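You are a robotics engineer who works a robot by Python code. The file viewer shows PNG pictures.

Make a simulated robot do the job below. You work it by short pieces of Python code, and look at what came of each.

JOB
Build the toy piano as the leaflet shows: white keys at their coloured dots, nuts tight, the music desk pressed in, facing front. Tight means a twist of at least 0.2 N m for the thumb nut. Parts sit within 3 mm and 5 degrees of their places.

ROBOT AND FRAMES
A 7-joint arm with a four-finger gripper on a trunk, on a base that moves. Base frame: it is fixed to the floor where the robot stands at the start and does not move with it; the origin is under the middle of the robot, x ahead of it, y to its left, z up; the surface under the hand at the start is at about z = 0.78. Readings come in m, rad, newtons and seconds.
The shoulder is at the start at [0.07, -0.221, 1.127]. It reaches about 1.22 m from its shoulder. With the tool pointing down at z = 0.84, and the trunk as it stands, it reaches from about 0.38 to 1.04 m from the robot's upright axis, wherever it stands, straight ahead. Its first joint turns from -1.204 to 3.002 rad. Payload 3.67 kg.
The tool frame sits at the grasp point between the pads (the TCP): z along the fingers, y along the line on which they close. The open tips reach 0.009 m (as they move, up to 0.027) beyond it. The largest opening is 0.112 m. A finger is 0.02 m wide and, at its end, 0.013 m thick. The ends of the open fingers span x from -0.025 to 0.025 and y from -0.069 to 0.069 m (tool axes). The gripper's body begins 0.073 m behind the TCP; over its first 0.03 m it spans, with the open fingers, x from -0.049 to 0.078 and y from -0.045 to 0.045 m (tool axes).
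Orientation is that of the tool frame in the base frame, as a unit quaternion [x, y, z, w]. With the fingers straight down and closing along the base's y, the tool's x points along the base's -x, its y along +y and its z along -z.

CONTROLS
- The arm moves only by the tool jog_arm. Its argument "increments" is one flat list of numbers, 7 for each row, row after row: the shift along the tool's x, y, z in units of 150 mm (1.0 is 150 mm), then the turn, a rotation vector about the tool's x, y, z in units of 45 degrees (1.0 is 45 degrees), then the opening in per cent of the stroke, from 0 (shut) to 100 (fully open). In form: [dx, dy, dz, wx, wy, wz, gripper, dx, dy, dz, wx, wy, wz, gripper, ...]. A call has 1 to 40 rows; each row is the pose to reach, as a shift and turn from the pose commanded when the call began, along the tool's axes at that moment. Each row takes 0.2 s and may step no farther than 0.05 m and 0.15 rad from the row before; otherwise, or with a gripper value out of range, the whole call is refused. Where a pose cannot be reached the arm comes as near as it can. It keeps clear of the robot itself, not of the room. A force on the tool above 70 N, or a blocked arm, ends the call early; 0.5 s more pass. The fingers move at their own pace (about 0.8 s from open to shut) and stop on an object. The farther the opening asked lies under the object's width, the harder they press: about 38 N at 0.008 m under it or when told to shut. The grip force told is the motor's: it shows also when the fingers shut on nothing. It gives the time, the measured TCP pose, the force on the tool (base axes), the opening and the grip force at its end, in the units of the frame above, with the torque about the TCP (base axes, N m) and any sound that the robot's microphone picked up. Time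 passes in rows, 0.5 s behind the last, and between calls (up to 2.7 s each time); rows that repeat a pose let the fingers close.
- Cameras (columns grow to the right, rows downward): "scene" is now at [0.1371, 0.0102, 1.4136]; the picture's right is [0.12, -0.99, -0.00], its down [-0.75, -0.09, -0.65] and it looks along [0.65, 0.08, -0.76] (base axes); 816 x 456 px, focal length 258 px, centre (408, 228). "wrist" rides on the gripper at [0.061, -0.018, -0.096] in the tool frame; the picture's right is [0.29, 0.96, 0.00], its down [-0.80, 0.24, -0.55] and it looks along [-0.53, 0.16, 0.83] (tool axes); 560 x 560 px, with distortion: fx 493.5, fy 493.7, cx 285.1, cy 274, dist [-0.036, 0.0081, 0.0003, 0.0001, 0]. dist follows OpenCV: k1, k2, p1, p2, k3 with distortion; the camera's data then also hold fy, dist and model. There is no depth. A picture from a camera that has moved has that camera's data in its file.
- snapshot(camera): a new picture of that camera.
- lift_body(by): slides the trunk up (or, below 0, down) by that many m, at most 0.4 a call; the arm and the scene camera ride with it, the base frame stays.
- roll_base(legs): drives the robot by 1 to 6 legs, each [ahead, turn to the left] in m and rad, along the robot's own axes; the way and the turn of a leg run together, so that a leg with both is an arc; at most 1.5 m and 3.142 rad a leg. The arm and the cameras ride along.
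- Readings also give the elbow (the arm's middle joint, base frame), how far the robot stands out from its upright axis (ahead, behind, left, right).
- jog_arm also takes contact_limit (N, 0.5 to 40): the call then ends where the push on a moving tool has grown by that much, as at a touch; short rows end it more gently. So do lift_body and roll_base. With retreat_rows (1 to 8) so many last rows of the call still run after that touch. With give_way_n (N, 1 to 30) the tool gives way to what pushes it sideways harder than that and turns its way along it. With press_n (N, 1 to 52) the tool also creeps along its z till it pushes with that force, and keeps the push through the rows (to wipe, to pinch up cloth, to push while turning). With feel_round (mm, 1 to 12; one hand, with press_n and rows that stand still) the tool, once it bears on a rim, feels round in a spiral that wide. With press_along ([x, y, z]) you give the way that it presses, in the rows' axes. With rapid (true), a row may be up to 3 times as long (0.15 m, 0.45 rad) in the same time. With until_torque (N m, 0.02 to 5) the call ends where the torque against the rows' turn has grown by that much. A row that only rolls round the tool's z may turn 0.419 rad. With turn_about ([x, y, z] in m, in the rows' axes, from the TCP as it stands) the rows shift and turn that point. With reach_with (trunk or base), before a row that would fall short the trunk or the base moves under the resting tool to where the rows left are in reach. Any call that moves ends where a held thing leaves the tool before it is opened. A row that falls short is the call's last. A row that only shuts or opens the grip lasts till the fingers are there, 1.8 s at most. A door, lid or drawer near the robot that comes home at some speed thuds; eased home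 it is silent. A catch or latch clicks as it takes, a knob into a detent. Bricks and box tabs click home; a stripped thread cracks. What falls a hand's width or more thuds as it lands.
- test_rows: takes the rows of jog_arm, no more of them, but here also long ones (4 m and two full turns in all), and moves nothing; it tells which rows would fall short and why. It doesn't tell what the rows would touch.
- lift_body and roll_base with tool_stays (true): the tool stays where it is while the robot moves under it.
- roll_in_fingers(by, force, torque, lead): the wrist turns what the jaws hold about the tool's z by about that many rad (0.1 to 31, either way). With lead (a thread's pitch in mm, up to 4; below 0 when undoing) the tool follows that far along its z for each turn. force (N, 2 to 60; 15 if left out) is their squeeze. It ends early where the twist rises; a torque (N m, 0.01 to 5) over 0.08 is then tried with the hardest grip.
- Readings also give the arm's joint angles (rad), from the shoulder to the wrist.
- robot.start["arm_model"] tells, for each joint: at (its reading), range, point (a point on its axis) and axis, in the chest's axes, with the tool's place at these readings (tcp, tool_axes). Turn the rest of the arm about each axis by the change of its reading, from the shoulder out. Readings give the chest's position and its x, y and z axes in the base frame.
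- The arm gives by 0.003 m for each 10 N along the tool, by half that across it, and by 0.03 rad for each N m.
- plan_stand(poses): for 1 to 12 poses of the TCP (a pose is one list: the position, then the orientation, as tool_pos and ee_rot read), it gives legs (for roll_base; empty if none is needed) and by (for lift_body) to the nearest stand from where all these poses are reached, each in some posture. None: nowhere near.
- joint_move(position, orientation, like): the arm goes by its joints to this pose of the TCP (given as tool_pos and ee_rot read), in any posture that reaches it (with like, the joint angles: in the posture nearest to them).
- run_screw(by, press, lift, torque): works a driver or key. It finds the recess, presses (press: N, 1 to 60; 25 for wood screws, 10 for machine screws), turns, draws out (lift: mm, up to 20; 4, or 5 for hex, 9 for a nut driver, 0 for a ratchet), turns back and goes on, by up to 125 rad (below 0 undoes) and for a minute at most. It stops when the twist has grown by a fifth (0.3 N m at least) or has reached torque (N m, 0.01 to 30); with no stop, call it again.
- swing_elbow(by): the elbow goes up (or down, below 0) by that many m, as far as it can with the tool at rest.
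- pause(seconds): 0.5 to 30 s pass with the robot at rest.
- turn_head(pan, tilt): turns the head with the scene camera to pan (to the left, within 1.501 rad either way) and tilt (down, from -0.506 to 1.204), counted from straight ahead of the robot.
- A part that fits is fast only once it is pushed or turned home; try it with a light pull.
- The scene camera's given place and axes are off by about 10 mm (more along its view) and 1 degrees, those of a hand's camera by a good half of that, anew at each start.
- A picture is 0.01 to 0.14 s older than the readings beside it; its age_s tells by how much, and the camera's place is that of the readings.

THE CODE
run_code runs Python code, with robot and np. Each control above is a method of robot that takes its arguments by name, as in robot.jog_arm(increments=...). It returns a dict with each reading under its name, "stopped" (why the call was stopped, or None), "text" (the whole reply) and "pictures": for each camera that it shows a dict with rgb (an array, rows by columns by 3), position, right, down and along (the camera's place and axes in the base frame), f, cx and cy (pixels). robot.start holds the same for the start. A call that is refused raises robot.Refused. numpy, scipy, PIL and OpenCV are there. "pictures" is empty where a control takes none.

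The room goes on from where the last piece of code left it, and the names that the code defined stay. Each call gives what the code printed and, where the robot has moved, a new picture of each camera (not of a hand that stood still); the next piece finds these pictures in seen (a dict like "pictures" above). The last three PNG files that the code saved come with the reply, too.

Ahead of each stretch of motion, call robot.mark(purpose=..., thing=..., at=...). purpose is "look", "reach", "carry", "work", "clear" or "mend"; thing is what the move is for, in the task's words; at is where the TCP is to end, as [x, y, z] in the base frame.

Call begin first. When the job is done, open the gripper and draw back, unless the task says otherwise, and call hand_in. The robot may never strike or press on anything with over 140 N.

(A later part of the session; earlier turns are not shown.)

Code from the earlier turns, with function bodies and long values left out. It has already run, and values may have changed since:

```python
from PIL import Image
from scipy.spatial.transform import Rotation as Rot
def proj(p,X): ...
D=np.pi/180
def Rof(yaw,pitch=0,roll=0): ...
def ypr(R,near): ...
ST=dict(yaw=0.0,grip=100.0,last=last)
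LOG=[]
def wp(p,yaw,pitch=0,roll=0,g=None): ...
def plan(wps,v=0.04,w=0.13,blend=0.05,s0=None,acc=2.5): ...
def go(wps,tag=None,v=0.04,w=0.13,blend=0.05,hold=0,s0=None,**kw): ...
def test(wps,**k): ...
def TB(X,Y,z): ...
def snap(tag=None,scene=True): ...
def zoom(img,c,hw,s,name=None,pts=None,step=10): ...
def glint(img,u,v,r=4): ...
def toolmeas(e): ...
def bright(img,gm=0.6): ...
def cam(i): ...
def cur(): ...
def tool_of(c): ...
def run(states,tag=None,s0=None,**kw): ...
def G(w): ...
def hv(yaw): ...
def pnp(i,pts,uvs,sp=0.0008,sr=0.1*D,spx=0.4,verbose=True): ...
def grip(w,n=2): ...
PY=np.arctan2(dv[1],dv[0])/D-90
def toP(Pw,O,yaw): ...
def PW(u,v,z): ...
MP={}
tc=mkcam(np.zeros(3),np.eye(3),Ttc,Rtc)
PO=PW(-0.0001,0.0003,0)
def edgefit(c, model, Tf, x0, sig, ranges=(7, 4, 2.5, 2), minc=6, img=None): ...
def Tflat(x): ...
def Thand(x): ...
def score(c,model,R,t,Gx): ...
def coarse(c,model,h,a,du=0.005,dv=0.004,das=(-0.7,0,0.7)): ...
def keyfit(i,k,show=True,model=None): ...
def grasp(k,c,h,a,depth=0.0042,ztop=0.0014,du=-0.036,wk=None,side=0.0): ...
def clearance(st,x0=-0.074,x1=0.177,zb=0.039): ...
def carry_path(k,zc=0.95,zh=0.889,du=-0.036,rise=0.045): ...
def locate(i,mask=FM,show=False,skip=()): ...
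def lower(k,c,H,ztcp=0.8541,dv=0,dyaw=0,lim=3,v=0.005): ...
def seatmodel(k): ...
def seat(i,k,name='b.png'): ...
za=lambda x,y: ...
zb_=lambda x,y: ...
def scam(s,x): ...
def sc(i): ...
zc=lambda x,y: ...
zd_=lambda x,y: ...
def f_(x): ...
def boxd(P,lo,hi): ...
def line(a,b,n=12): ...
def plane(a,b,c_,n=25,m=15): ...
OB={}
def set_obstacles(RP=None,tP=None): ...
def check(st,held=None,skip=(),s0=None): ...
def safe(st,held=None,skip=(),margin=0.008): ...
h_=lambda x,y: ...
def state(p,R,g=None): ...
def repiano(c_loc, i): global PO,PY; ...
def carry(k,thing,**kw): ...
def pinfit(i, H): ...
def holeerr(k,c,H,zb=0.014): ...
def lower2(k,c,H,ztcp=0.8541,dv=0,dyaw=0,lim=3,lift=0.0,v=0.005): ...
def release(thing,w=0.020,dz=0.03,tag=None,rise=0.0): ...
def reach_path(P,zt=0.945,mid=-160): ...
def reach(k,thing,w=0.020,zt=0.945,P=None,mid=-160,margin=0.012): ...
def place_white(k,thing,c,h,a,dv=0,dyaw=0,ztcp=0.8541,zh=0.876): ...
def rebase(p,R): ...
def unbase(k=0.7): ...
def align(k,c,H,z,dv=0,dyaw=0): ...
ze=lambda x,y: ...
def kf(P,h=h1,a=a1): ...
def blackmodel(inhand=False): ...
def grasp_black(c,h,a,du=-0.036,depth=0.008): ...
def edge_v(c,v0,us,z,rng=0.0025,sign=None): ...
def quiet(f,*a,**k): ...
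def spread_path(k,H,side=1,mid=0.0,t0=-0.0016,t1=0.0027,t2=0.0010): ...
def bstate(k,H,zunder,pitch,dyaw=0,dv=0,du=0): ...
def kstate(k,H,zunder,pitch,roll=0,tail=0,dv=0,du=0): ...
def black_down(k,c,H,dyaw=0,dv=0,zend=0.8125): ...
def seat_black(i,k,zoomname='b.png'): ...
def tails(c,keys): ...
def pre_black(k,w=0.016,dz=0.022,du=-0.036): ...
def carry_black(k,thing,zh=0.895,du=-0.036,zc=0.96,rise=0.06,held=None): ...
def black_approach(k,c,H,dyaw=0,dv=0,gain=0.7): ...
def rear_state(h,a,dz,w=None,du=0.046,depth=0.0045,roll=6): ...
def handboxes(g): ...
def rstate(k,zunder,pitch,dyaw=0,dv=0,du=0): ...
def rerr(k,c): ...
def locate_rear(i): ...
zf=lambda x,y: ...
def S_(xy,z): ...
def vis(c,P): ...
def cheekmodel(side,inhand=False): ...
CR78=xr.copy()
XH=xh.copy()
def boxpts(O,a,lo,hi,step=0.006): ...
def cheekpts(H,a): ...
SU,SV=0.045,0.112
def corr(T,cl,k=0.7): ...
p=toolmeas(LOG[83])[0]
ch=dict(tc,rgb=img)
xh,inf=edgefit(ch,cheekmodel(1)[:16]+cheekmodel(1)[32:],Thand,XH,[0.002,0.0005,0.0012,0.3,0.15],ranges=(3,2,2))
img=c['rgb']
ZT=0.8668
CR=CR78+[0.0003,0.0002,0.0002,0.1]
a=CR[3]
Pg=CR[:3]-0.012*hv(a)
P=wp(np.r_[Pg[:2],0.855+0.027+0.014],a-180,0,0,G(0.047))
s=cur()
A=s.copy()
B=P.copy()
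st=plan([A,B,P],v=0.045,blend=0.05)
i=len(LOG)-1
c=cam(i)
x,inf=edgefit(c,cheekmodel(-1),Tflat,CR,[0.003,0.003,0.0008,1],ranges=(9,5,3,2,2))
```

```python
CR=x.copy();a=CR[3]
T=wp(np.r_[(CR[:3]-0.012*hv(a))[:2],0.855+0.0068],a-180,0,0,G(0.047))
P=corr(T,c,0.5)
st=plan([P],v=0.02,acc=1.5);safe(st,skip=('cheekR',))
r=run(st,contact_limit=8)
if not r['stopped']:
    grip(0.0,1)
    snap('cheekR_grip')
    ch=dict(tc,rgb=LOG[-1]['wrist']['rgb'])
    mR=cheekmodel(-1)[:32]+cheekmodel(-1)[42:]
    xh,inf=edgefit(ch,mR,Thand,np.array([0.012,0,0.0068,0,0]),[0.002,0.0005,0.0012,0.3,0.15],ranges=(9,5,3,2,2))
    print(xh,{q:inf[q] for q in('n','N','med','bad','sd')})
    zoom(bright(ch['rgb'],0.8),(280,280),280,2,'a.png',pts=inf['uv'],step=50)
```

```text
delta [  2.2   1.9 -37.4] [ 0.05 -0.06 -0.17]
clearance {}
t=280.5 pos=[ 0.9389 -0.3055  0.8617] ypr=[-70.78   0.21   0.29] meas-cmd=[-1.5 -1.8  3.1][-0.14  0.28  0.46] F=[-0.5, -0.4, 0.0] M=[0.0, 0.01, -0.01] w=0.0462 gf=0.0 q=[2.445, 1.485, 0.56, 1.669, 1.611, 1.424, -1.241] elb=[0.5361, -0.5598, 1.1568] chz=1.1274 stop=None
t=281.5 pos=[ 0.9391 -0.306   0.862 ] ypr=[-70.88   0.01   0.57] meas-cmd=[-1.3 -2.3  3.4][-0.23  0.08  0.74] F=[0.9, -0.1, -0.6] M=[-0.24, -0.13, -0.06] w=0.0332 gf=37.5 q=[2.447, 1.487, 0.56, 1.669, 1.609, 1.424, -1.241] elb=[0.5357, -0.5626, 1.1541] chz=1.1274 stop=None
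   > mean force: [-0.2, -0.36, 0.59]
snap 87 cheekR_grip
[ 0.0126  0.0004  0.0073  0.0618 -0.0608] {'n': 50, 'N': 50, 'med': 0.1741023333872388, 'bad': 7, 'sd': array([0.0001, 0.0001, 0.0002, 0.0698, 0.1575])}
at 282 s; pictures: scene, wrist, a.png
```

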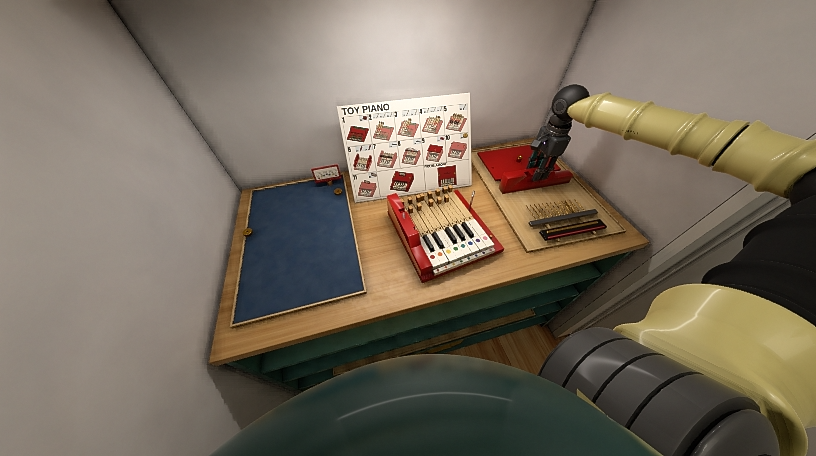

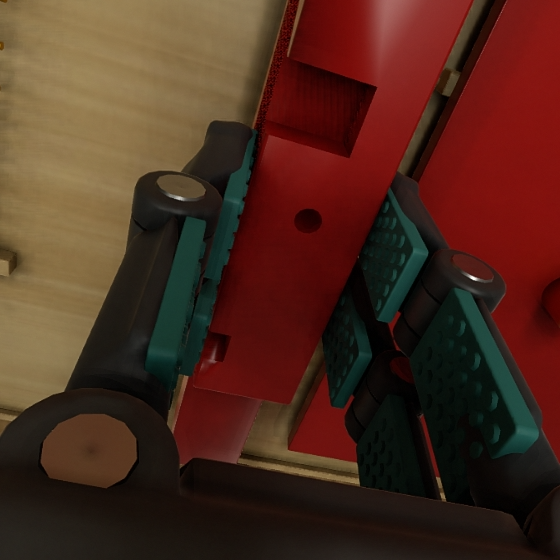

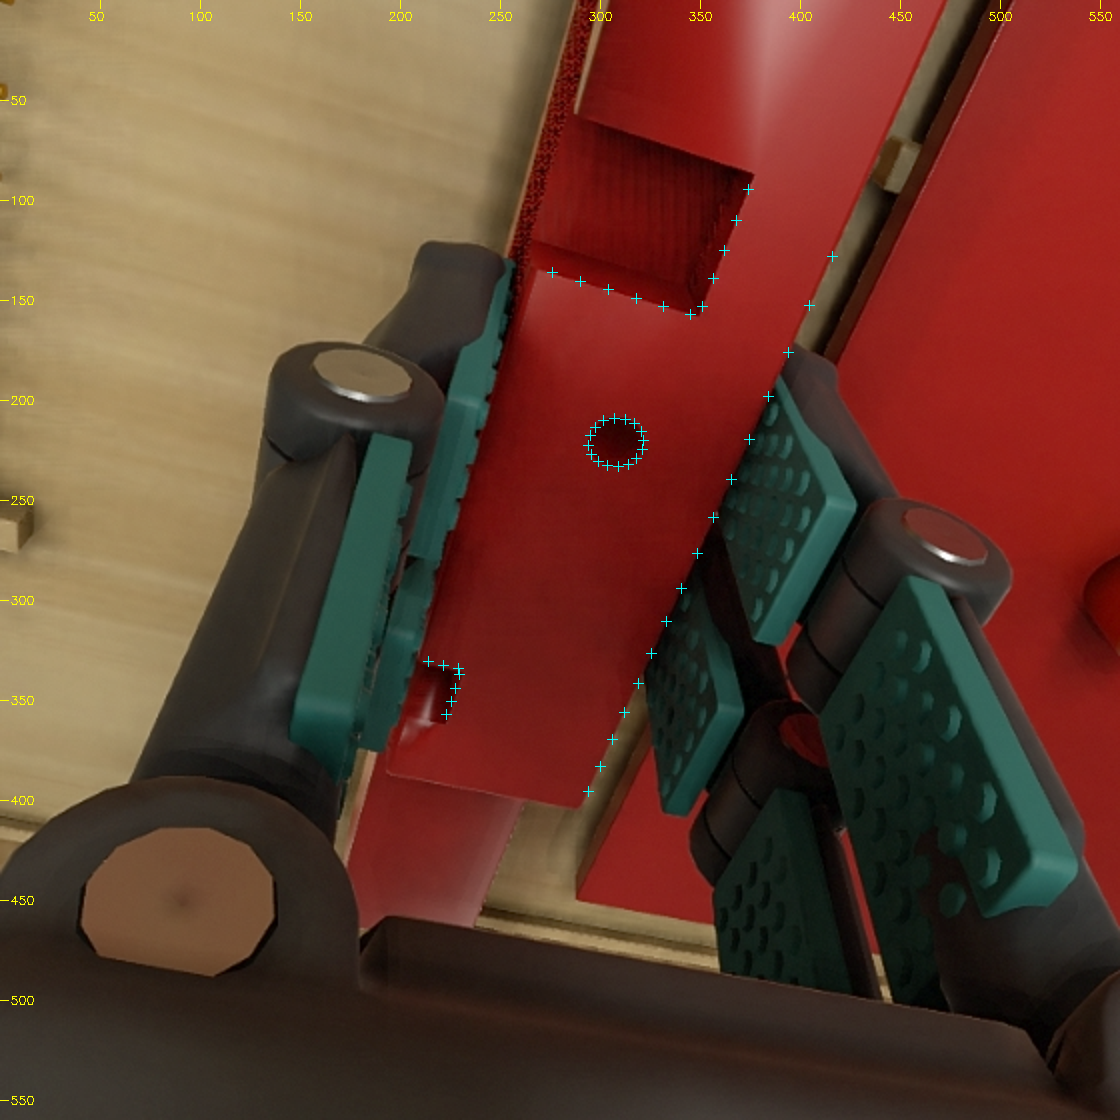

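```python
XH=xh.copy();del OB['cheekR']
HB=[((-0.146,-0.0165,0.007),(0.116,0.0165,0.074))]
s=cur()
A=s.copy();A[2]=0.985;A[4:6]=0
Hh=wp(PW(SU-XH[0],-SV+0.0004,0.970),PY-180,0,0,0)
B=Hh.copy();B[2]=0.995
wps=[A,B,Hh]
st=plan(wps,v=0.04,blend=[0.05,0.02]);print(len(st))
safe(st,HB,margin=0.004);test(wps,v=0.04,blend=[0.05,0.02])
robot.mark(purpose="carry",thing="right side cheek",at=list(PW(SU-XH[0],-SV,0.874)))
r=run(st);snap('cheekR_hov');i=len(LOG)-1
c=cam(i)
zoom(bright(c['rgb'],0.8),(280,280),280,2,'a.png',pts=proj(c,[PW(*x) for n,x in MP.items() if n[:3]=='pin']),step=50);
```

```text
16
clearance {'studs': 0.005, 'hammers': 0.05, 'leaflet': 0.078, 'wallR': 0.084}
16 every row is in reach
t=285.5 pos=[ 0.7688 -0.088   0.9697] ypr=[-150.68   -0.41    0.23] meas-cmd=[-0.9 -0.5 -0.3][ 0.12 -0.41  0.23] F=[0.0, 0.1, -2.5] M=[-0.03, 0.04, 0.01] w=0.0332 gf=38.0 q=[2.512, 1.332, 0.663, 2.129, 1.737, 1.482, 0.705] elb=[0.5658, -0.5247, 1.2258] chz=1.1261 stop=None
snap 88 cheekR_hov
at 286 s; pictures: scene, wrist, a.png
```

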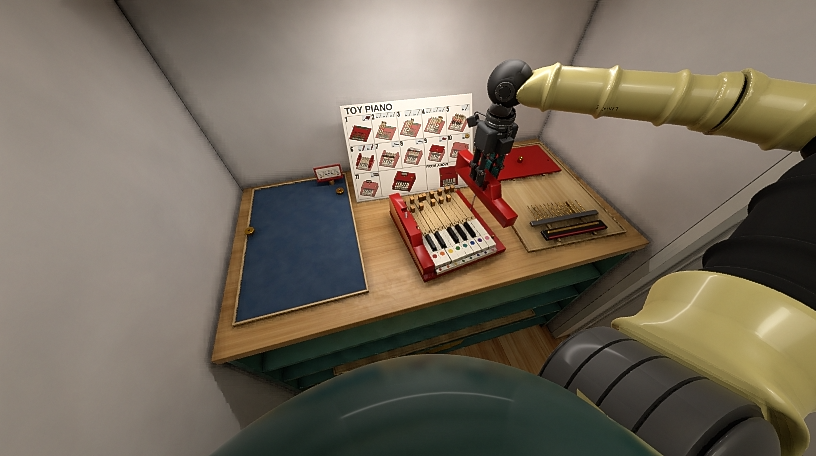

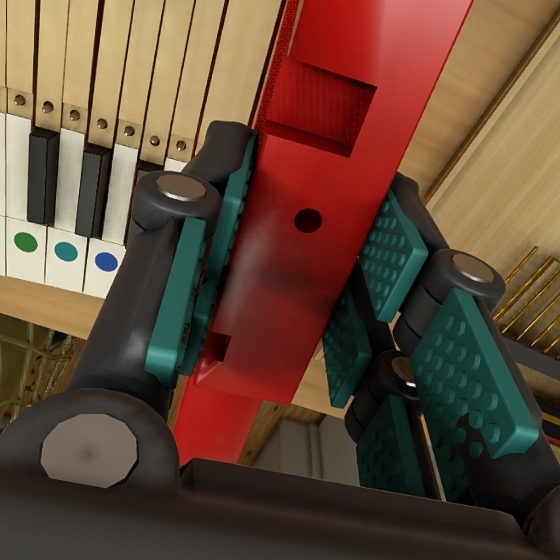

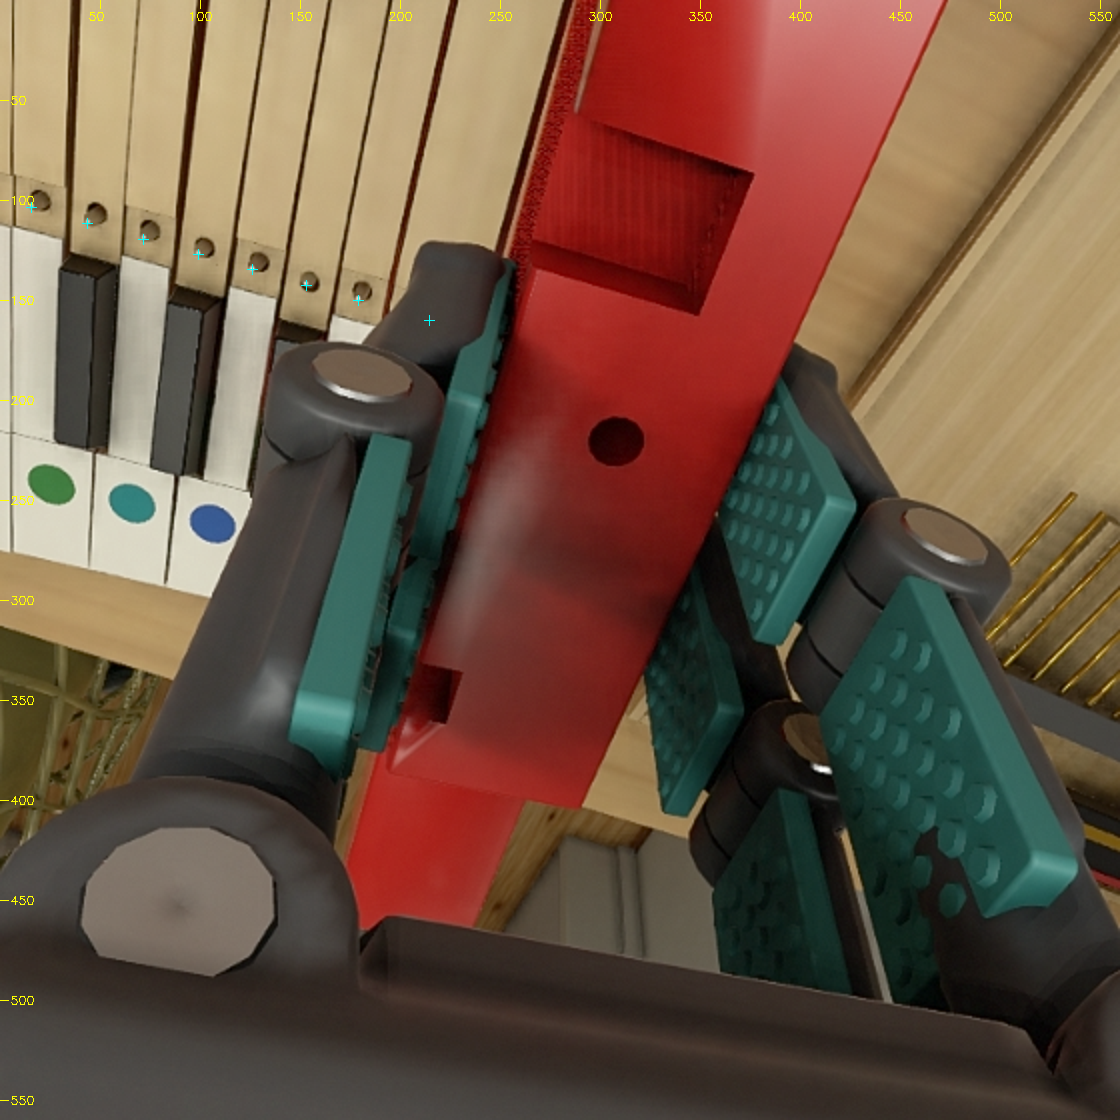

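```python
def pinloc(i,names,r=3,off=(0,0),sp=0.0012):
    c=cam(i);img=c['rgb'];uv=[]
    for n in names:
        q=proj(c,PW(*MP[n]))[0]+off;uv.append(glint(img,*q,r))
    print(np.round(np.array(uv)-proj(c,[PW(*MP[n]) for n in names]),1).tolist())
    return pnp(i,[PW(*MP[n]) for n in names],uv,sp=sp,sr=0.1*D)
nm=['pinF','pinF#','pinG','pinG#','pinA','pinA#','pinB']
cl=pinloc(88,nm,r=2)
zoom(bright(cl['rgb'],0.9),(100,125),(100,40),6,'b.png',step=20,pts=proj(cl,[PW(*MP[n]) for n in nm]))
p,R=tool_of(cl);hb=np.array([0.0126,0.0004,0.073])
print(toP(p,PO,PY),ypr(R,cur()[3])/D,'bottom hole',toP(p+R@hb,PO,PY),'dowel hole',toP(p+R@(hb-[0.1185,0,0]),PO,PY))
```

```text
[[-0.7, -0.7], [-1.1, -1.0], [-0.4, -0.7], [-0.1, -0.8], [-0.3, -0.7], [-0.2, -0.9], [-0.2, -0.9]]
pnp 88 d [-0.48 -0.32 -0.52] [-0.02 -0.   -0.02] res [[0.0, -0.2], [0.5, 0.2], [-0.1, -0.1], [-0.3, 0.0], [-0.1, -0.1], [-0.1, 0.1], [0.0, 0.2]]
[ 0.0299 -0.1111  0.9697] [-150.6      -0.3972    0.299 ] bottom hole [ 0.043  -0.1118  0.8968] dowel hole [-0.0755 -0.1122  0.896 ]
at 286 s; pictures: b.png
```

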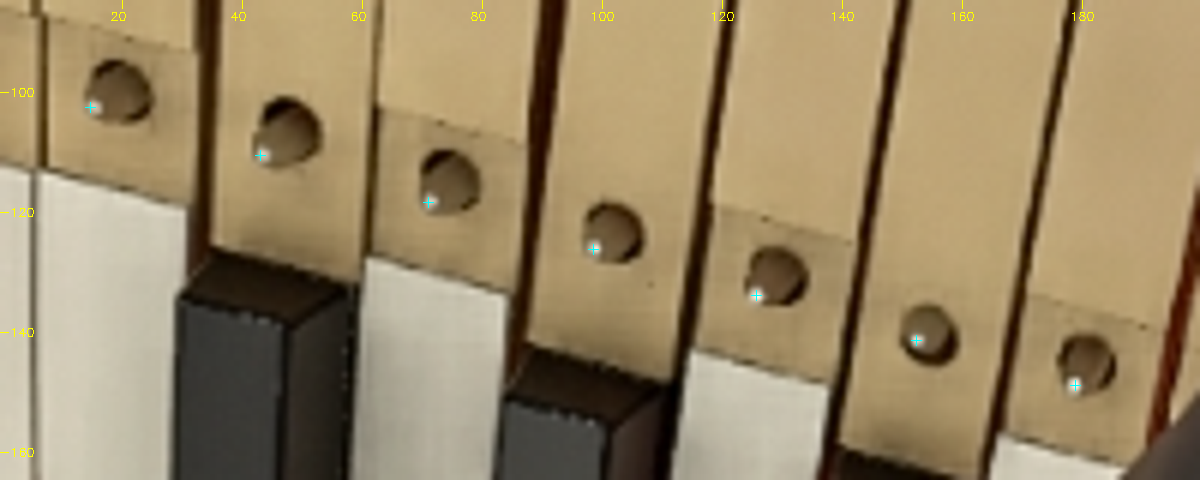

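```python
T=wp(PW(SU-0.0126,-SV+0.0004,0.9635),PY-180,0,0,0)
P=corr(T,cl,0.8)
r=go([P],v=0.005,w=0.05);snap('cheekR_al');i=len(LOG)-1
cl=pinloc(i,nm[1:],r=3)
p,R=tool_of(cl)
print(toP(p,PO,PY),ypr(R,cur()[3])/D,'bottom hole',toP(p+R@hb,PO,PY),'dowel hole',toP(p+R@(hb-[0.1185,0,0]),PO,PY))
```

```text
delta [ 2.5  0.8 -6.2] [-0.15  0.32 -0.24]
t=286.7 pos=[ 0.7717 -0.0875  0.9646] ypr=[-151.18    0.11   -0.03] meas-cmd=[-0.5 -0.8  0.8][-0.23 -0.21  0.21] F=[-0.1, 0.7, -2.6] M=[0.01, 0.04, 0.03] w=0.0332 gf=38.1 q=[2.499, 1.325, 0.66, 2.119, 1.742, 1.473, 0.705] elb=[0.5666, -0.5205, 1.2264] chz=1.1261 stop=None
snap 89 cheekR_al
[[0.1, -0.5], [0.1, -1.1], [-0.1, -1.1], [-0.1, -1.0], [-0.0, -1.1], [-0.5, -0.9]]
pnp 89 d [ 0.01 -0.34  0.78] [-0.    0.01 -0.01] res [[-0.0, -0.4], [-0.1, 0.2], [0.1, 0.1], [-0.0, 0.1], [-0.1, 0.1], [0.2, -0.1]]
[ 0.0329 -0.1122  0.9654] [-151.1075    0.0839    0.012 ] bottom hole [ 0.0454 -0.1126  0.8924] dowel hole [-0.0731 -0.112   0.8926]
at 287 s; pictures: scene, wrist
```

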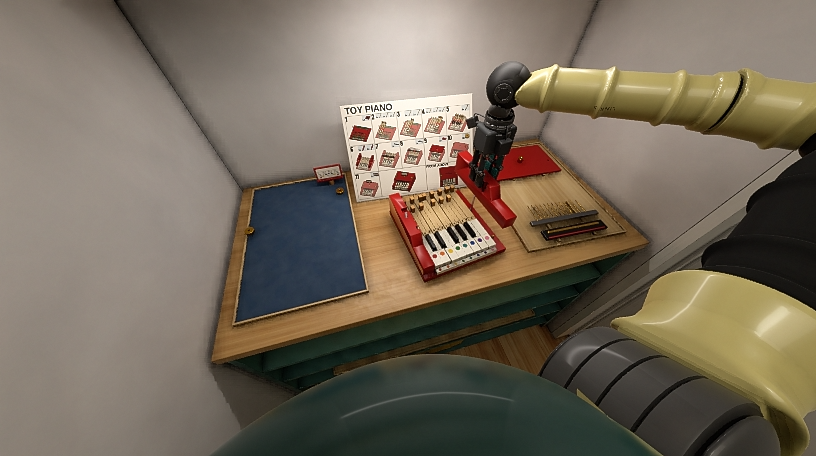

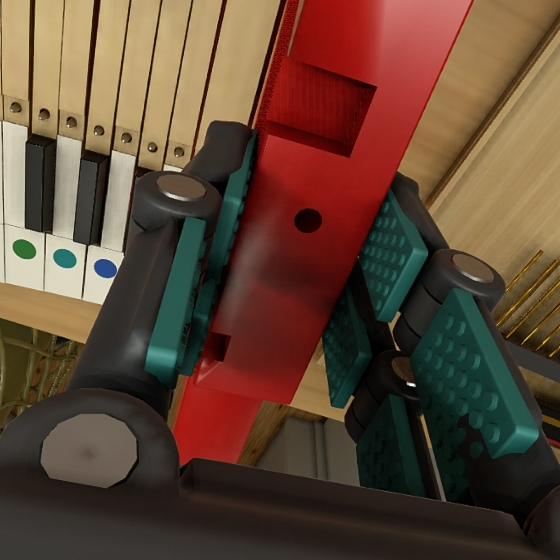

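```python
A=cur();A[:3]+=-0.0004*hv(PY)+0.0005*hv(PY+90);A[2]-=0.004;A[3]+=0.1*D
P=A.copy();P[2]=cur()[2]+0.8728-p[2];P[3]+=0.1*D
st=plan([A,P],v=0.005,acc=2,blend=0.002)
r=run(st,contact_limit=10);snap('cheekR_down');i=len(LOG)-1
c=cam(i);img=c['rgb'];print(toP(toolmeas(LOG[i])[0],PO,PY))
zoom(LOG[i]['scene']['rgb'],(455,225),(80,65),7,'b.png',step=20);
```

```text
t=291.1 pos=[ 0.7721 -0.0871  0.8739] ypr=[-150.82   -0.05    0.72] meas-cmd=[ 0.5 -0.6  2.7][-0.07 -0.37  0.96] F=[2.1, -4.1, 3.1] M=[-0.58, -0.04, -0.02] w=0.0327 gf=37.9 q=[2.379, 1.304, 0.588, 2.128, 1.625, 1.314, 0.73] elb=[0.5813, -0.5109, 1.2202] chz=1.1262 stop=None
snap 90 cheekR_down
[ 0.0331 -0.1113  0.873 ]
at 291 s; pictures: scene, wrist, b.png
```

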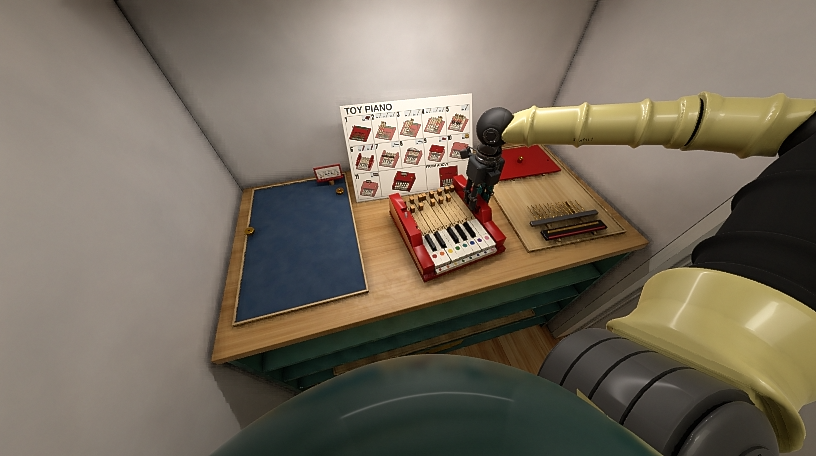

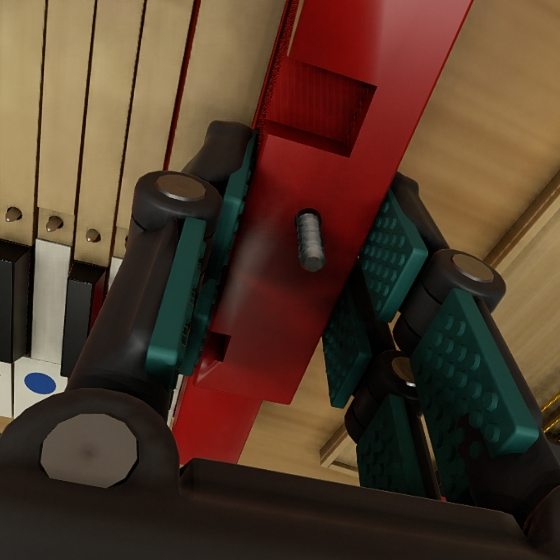

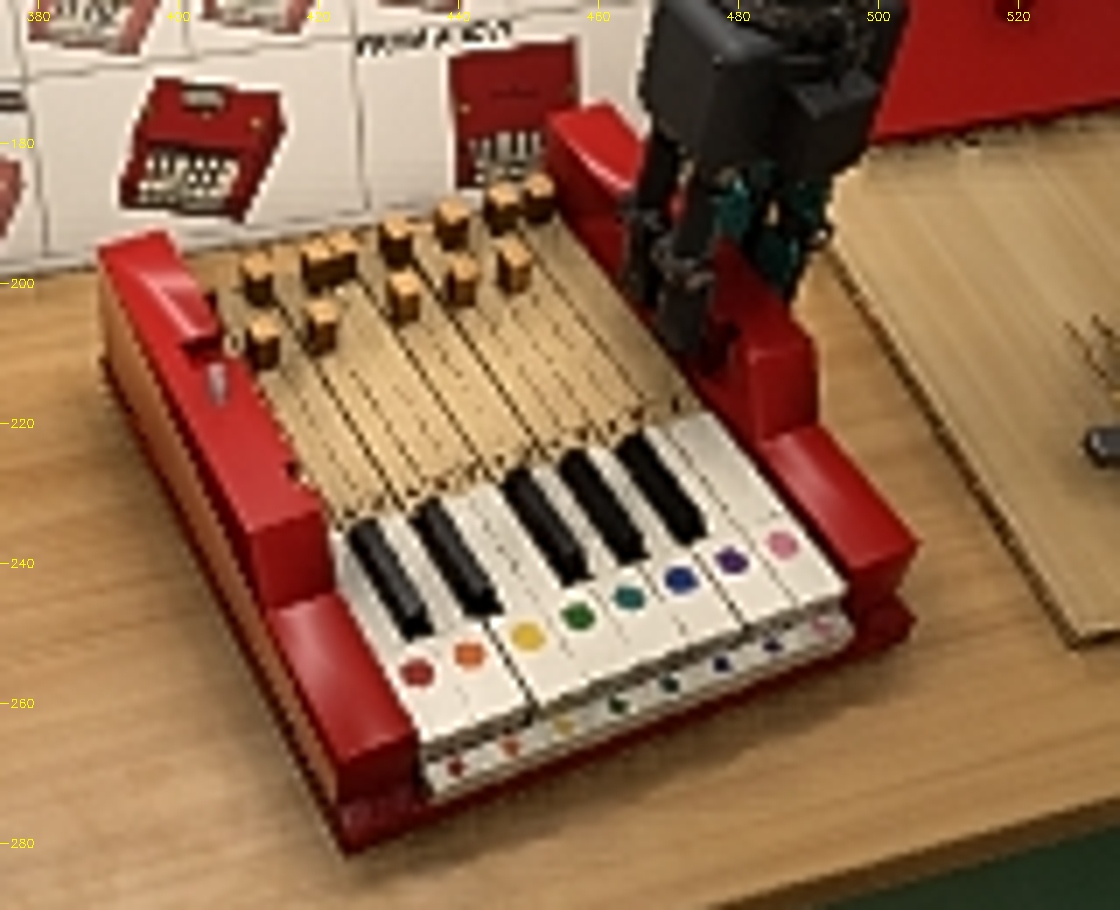

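```python
e=release("right side cheek",w=0.045,dz=0.075);i=len(LOG)-1
c=cam(i);img=c['rgb']
x,inf=edgefit(c,cheekmodel(-1)[16:],Tflat,np.r_[PW(SU,-SV,0.867),PY],[0.002,0.002,0.002,1],ranges=(4,3,2,2))
print(toP(x[:3],PO,PY),x[3]-PY,{q:inf[q] for q in('n','N','med','bad','sd')})
zoom(bright(img,0.8),(280,280),280,2,'a.png',pts=np.vstack([inf['uv'],proj(c,[PW(*x) for n,x in MP.items() if n[:3]=='pin'])]),step=50)
zoom(LOG[i]['scene']['rgb'],(570,222),(50,30),12,'b.png',step=10);
OB['cheekRp']=cheekpts(PW(SU,-SV,ZT),PY)
```

```text
t=294.7 pos=[ 0.7717 -0.0877  0.9481] ypr=[-150.82   -0.08    0.14] meas-cmd=[ 0.1 -1.2  1.9][-0.07 -0.4   0.38] F=[-0.3, 0.0, -0.5] M=[0.01, 0.01, -0.03] w=0.0447 gf=0.0 q=[2.491, 1.323, 0.63, 2.126, 1.717, 1.438, 0.705] elb=[0.5672, -0.5201, 1.2272] chz=1.1261 stop=None
snap 91 released
[ 0.0471 -0.1122  0.867 ] 0.07552790362022677 {'n': 44, 'N': 44, 'med': 0.08774201537265033, 'bad': 0, 'sd': array([0.0001, 0.0001, 0.0002, 0.0625])}
at 295 s; pictures: scene, wrist, a.png, b.png
```

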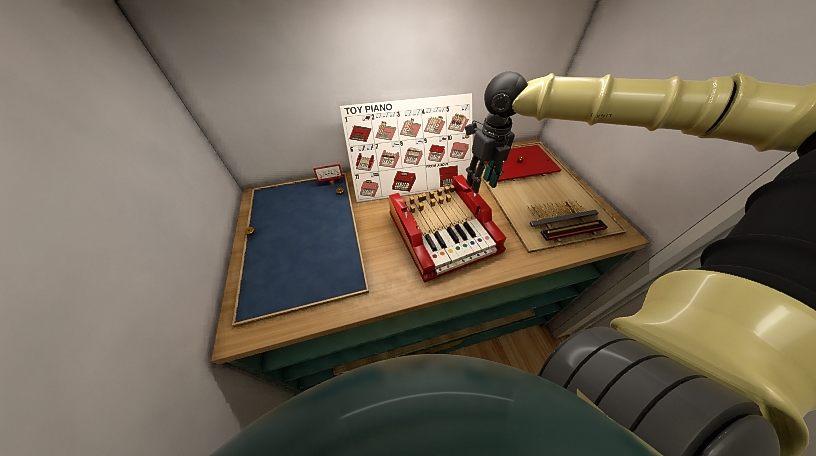

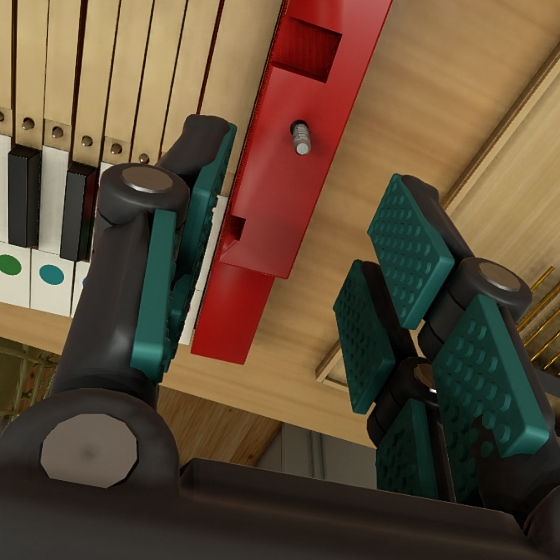

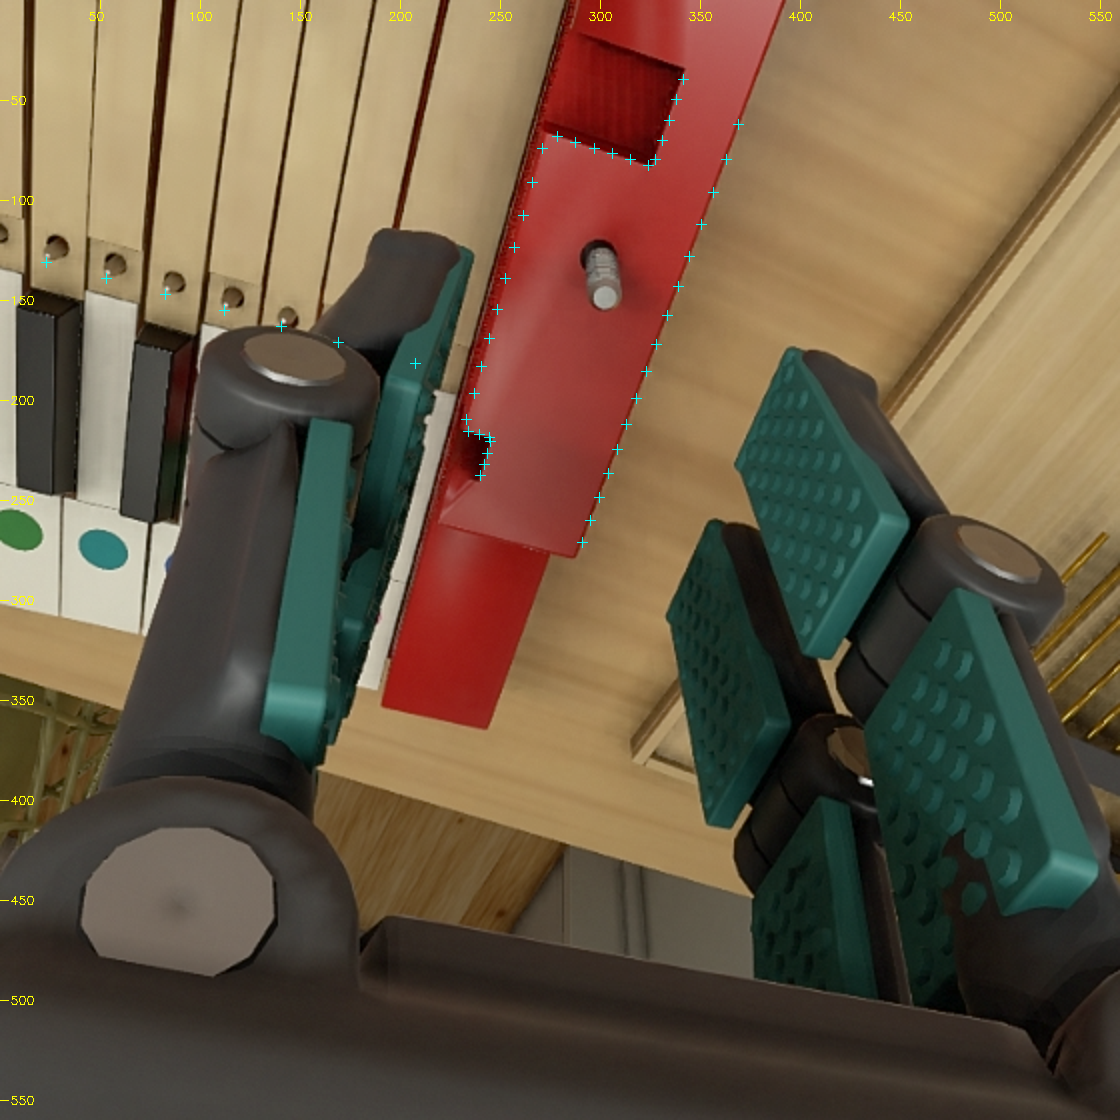

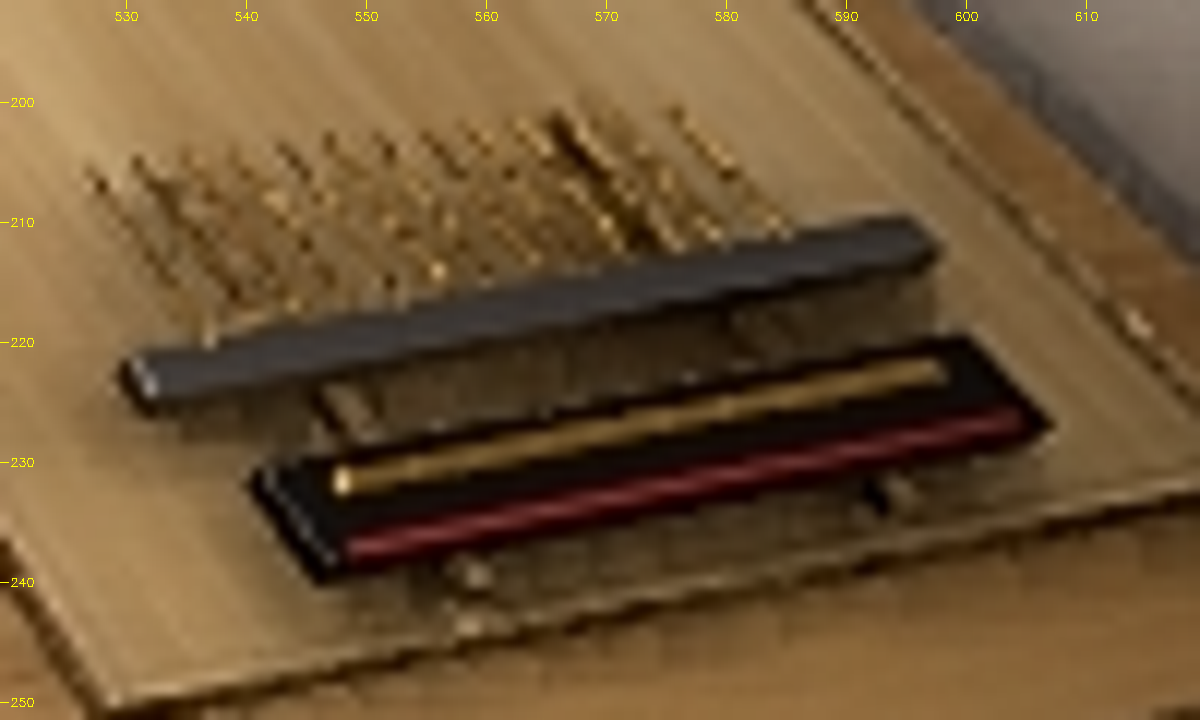

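```python
def rot(img): return np.ascontiguousarray(img[::-1,::-1])
i2=rot(LOG[2]['wrist']['rgb']);i3=rot(LOG[3]['wrist']['rgb'])
a1=zoom(bright(i2,0.6),(559-305,559-190),(62,62),7,step=500)
a2=zoom(bright(i2,0.6),(559-268,559-65),(70,62),7,step=500)
Image.fromarray(np.hstack([a1,a2])).save('a.png')
a1=zoom(bright(i2,0.6),(559-200,559-180),(62,62),7,step=500)
a2=zoom(bright(i3,0.6),(559-368,559-205),(70,62),7,step=500)
Image.fromarray(np.hstack([a1,a2])).save('b.png')
# which stored wrist pictures show the name board
for i in range(len(LOG)):
    c_=cam(i);L=[]
    for Y in(-0.53,-0.63,-0.73):
        ok,uv,d=vis(c_,TB(0.546,Y,0.805))
        if ok: L.append((Y,int(uv[0]),int(uv[1]),round(float(d),2)))
    if L: print(i,LOG[i]['tag'],L)
```

```text
47 C2_hov [(-0.53, 542, 407, 0.28)]
49 released [(-0.53, 541, 411, 0.27)]
88 cheekR_hov [(-0.53, 410, 373, 0.38), (-0.63, 512, 410, 0.4)]
89 cheekR_al [(-0.53, 413, 378, 0.37), (-0.63, 517, 415, 0.39)]
90 cheekR_down [(-0.53, 442, 488, 0.3)]
91 released [(-0.53, 416, 397, 0.36), (-0.63, 522, 434, 0.38)]
at 295 s; pictures: a.png, b.png
```

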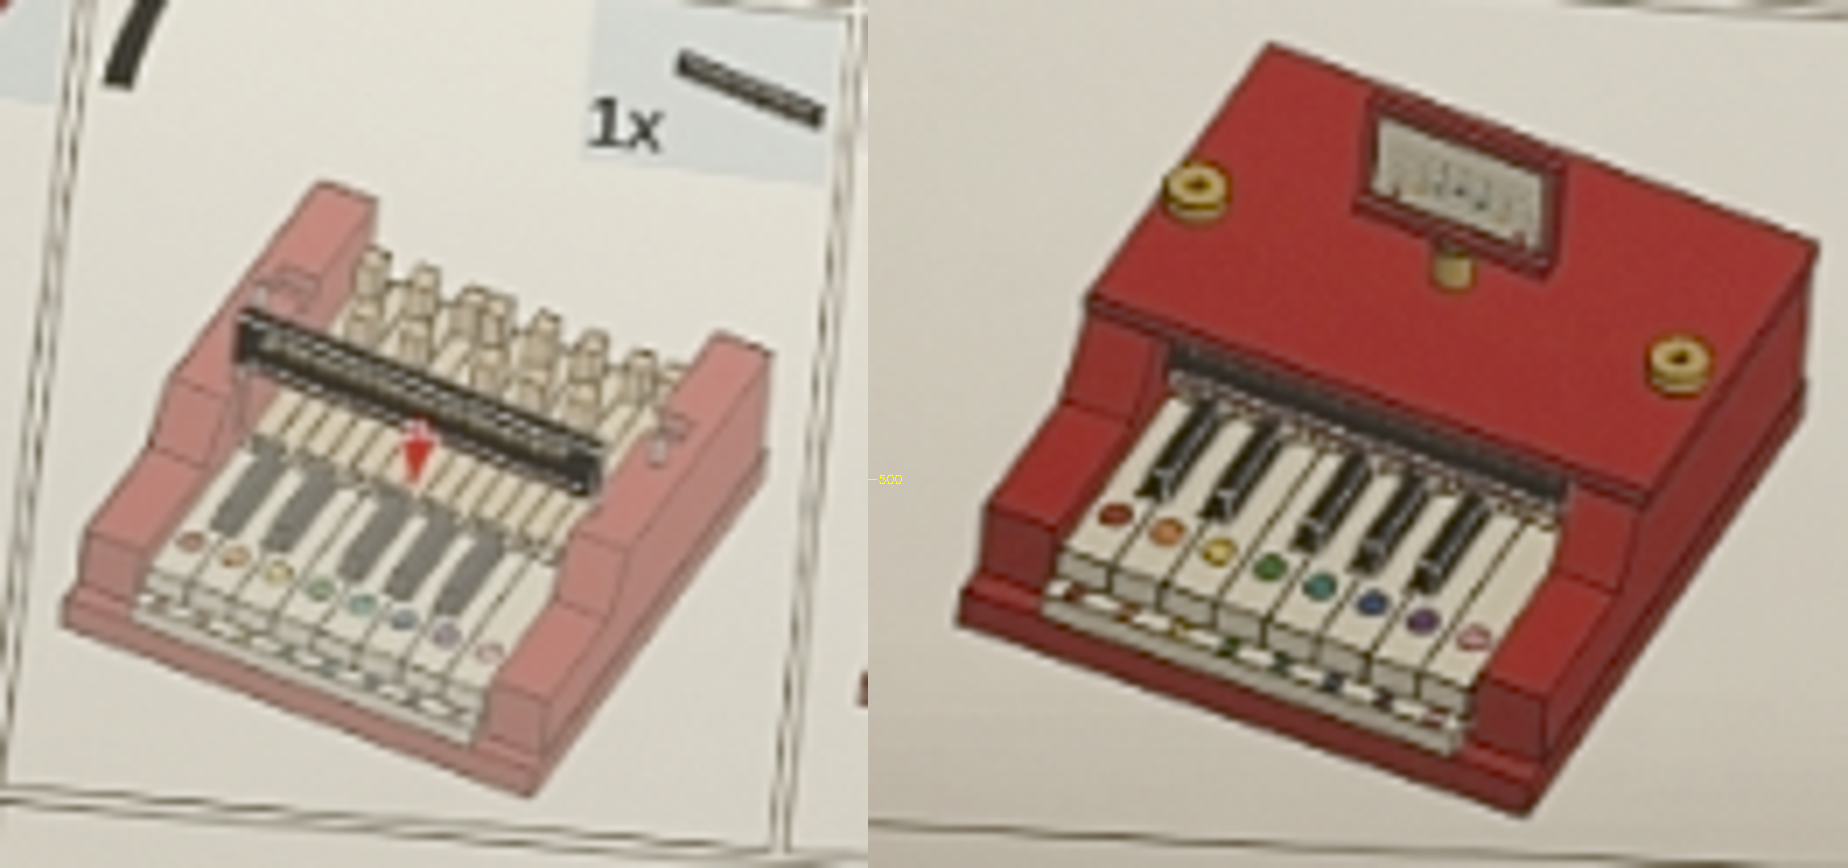

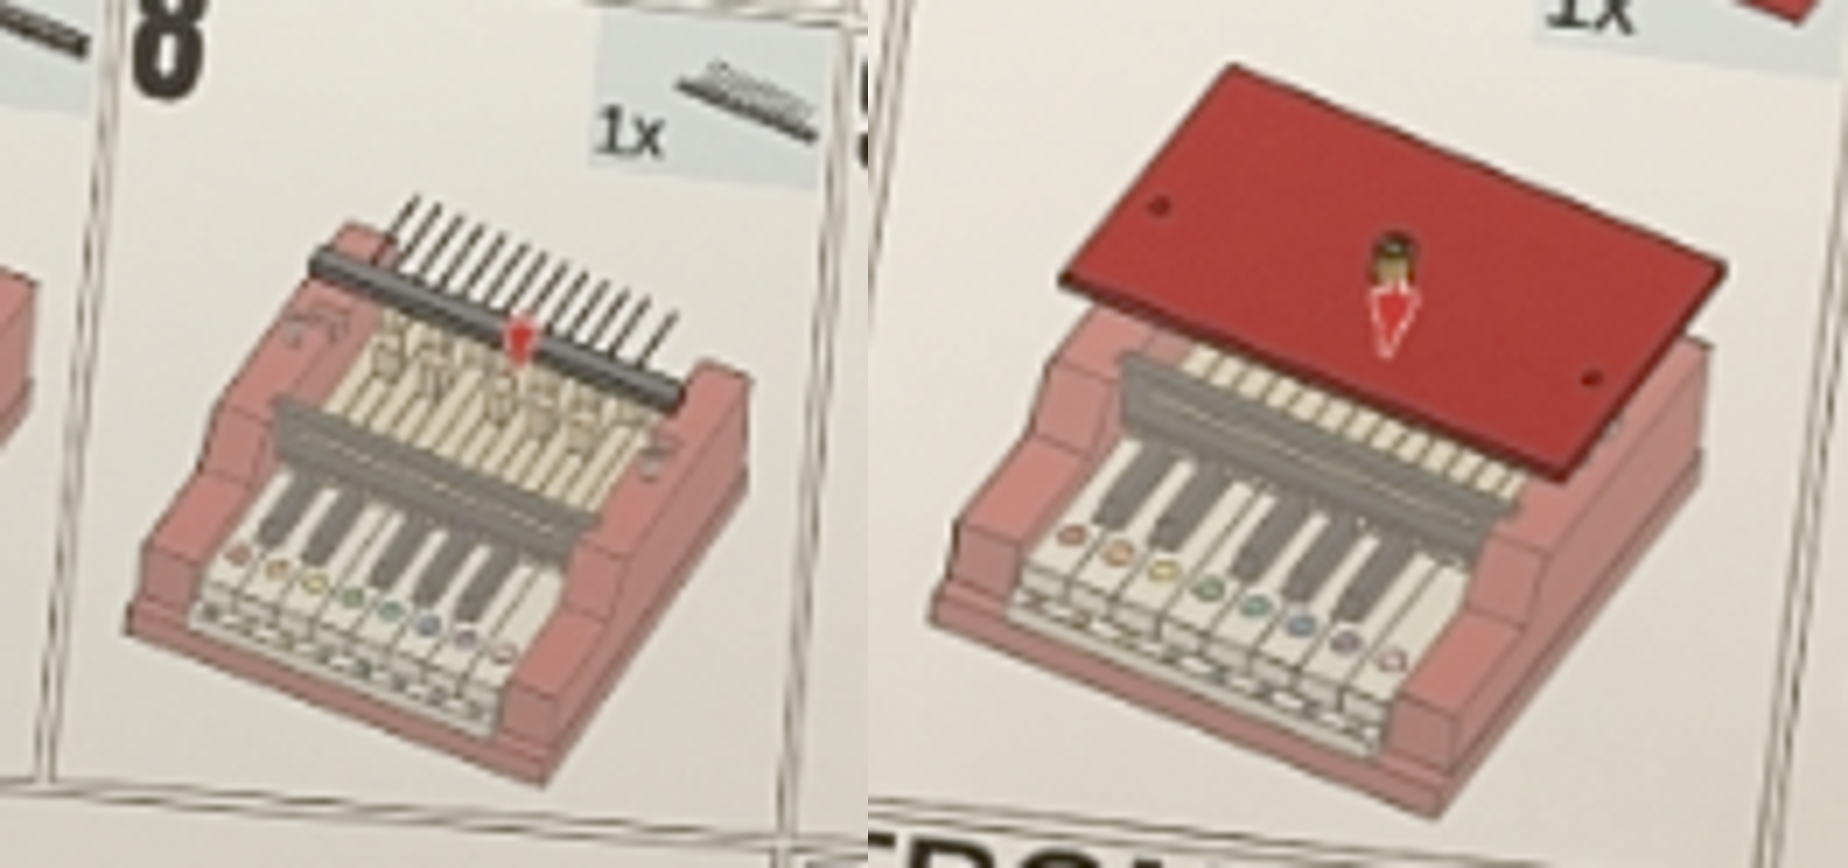

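```python
am=robot.start['arm_model']; print([(j['range']) for j in am['joints']] if 'joints' in am else am)
r=ST['last'];print(r['text'])
def pose7(s): return list(s[:3])+list(Rot.from_matrix(Rof(*s[3:6])).as_quat())
for yw,sg in((-69,1),(-249,-1)):
    Pk=wp(TB(0.555,-0.63,0.825),yw,0,-22*sg,G(0.045));Ph=Pk.copy();Ph[:3]=TB(0.58,-0.63,0.95)
    Pl=wp(PW(-0.022,0,0.879),yw+8.2,0,68*sg,G(0.045));Pu=Pl.copy();Pu[2]=0.93
    print('---',yw)
    test([Ph,Pk]);test([Ph,Pk,Ph,Pu,Pl])
    print(robot.plan_stand(poses=[pose7(Pk),pose7(Pl),pose7(Pu)])['text'])
```

```text
{'at': [2.14902, 0.14713, 1.45857, 1.88496, 2.11551, 1.38928, -1.48737], 'range': [[-1.15192, 2.96706], [-0.40143, 2.56563], [-2.56563, 2.56563], [0.03491, 2.51327], [-2.86234, 2.86234], [-2.00713, 2.00713], [-3.00197, 3.00197]], 'point': [[0.0698, -0.136, 0.0001], [0.0698, -0.2213, 0.0001], [0.199, -0.2442, 0.0845], [0.5072, -0.2615, 0.2808], [0.5255, -0.105, 0.2717], [0.4988, 0.2149, 0.2127], [0.4989, 0.2149, 0.1577]], 'axis': [[0.0, -1.0, 0.0001], [0.5467, -0.0001, -0.8374], [0.8283, -0.1464, 0.5408], [-0.5295, 0.1109, 0.841], [-0.0818, 0.9801, -0.1808], [-0.9965, -0.0832, -0.0003], [0.0003, -0.0001, -1.0]], 'slides': [False, False, False, False, False, False, False], 'tcp': [0.4989, 0.2149, -0.0088], 'tool_axes': [[-1.0, 0.0001, -0.0003], [0.0001, 1.0, -0.0001], [0.0003, -0.0001, -1.0]]}
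time_s: 294.7
tool_pos: [0.7717, -0.0877, 0.9481]
ee_rot: [0.968, 0.252, 0.001, 0.001]
force: [-0.3, 0.0, -0.5]
moment: [0.01, 0.01, -0.03]
gripper_width: 0.0447
gripper_force: 0.0
joint angles: [2.491, 1.323, 0.63, 2.126, 1.717, 1.438, 0.705]
elbow: [0.5672, -0.5201, 1.2272]
joints allow a turn about the tool's z of: [2.269, -3.665]
trunk travel left (down, up): [-0.575, 0.265]
robot x, y, heading: [0.0517, 0.0172, 0.518]
stands out: [0.661, 0.28, 0.3, 0.813]
chest position: [0.0524, 0.014, 1.1261]
chest axes: [[0.8681, 0.4963, -0.0002], [-0.4963, 0.8681, 0.0007], [0.0005, -0.0005, 1.0]]
head pan, tilt: [-0.421, 0.88]
--- -69
17 every row is in reach
31 would fall short: row 25, 26, 27, 28, 29, 30, 31 (row 25: joint 4 at its end (1 is at the shoulder); short by 0.031 m and 0.122 rad; the last pose is in reach with the trunk moved by 0.15 m; with reach_with the robot looks for a place from which the rows are in reach)
legs: []
by: 0.2
--- -249
19 every row is in reach
33 would fall short: row 27, 28, 29, 30, 31, 32, 33 (row 27: joint 4 at its end (1 is at the shoulder); short by 0.029 m and 0.122 rad; the last pose is in reach with the trunk moved by 0.15 m; with reach_with the robot looks for a place from which the rows are in reach)
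legs: []
by: 0.2
at 295 s; pictures: scene, wrist
```

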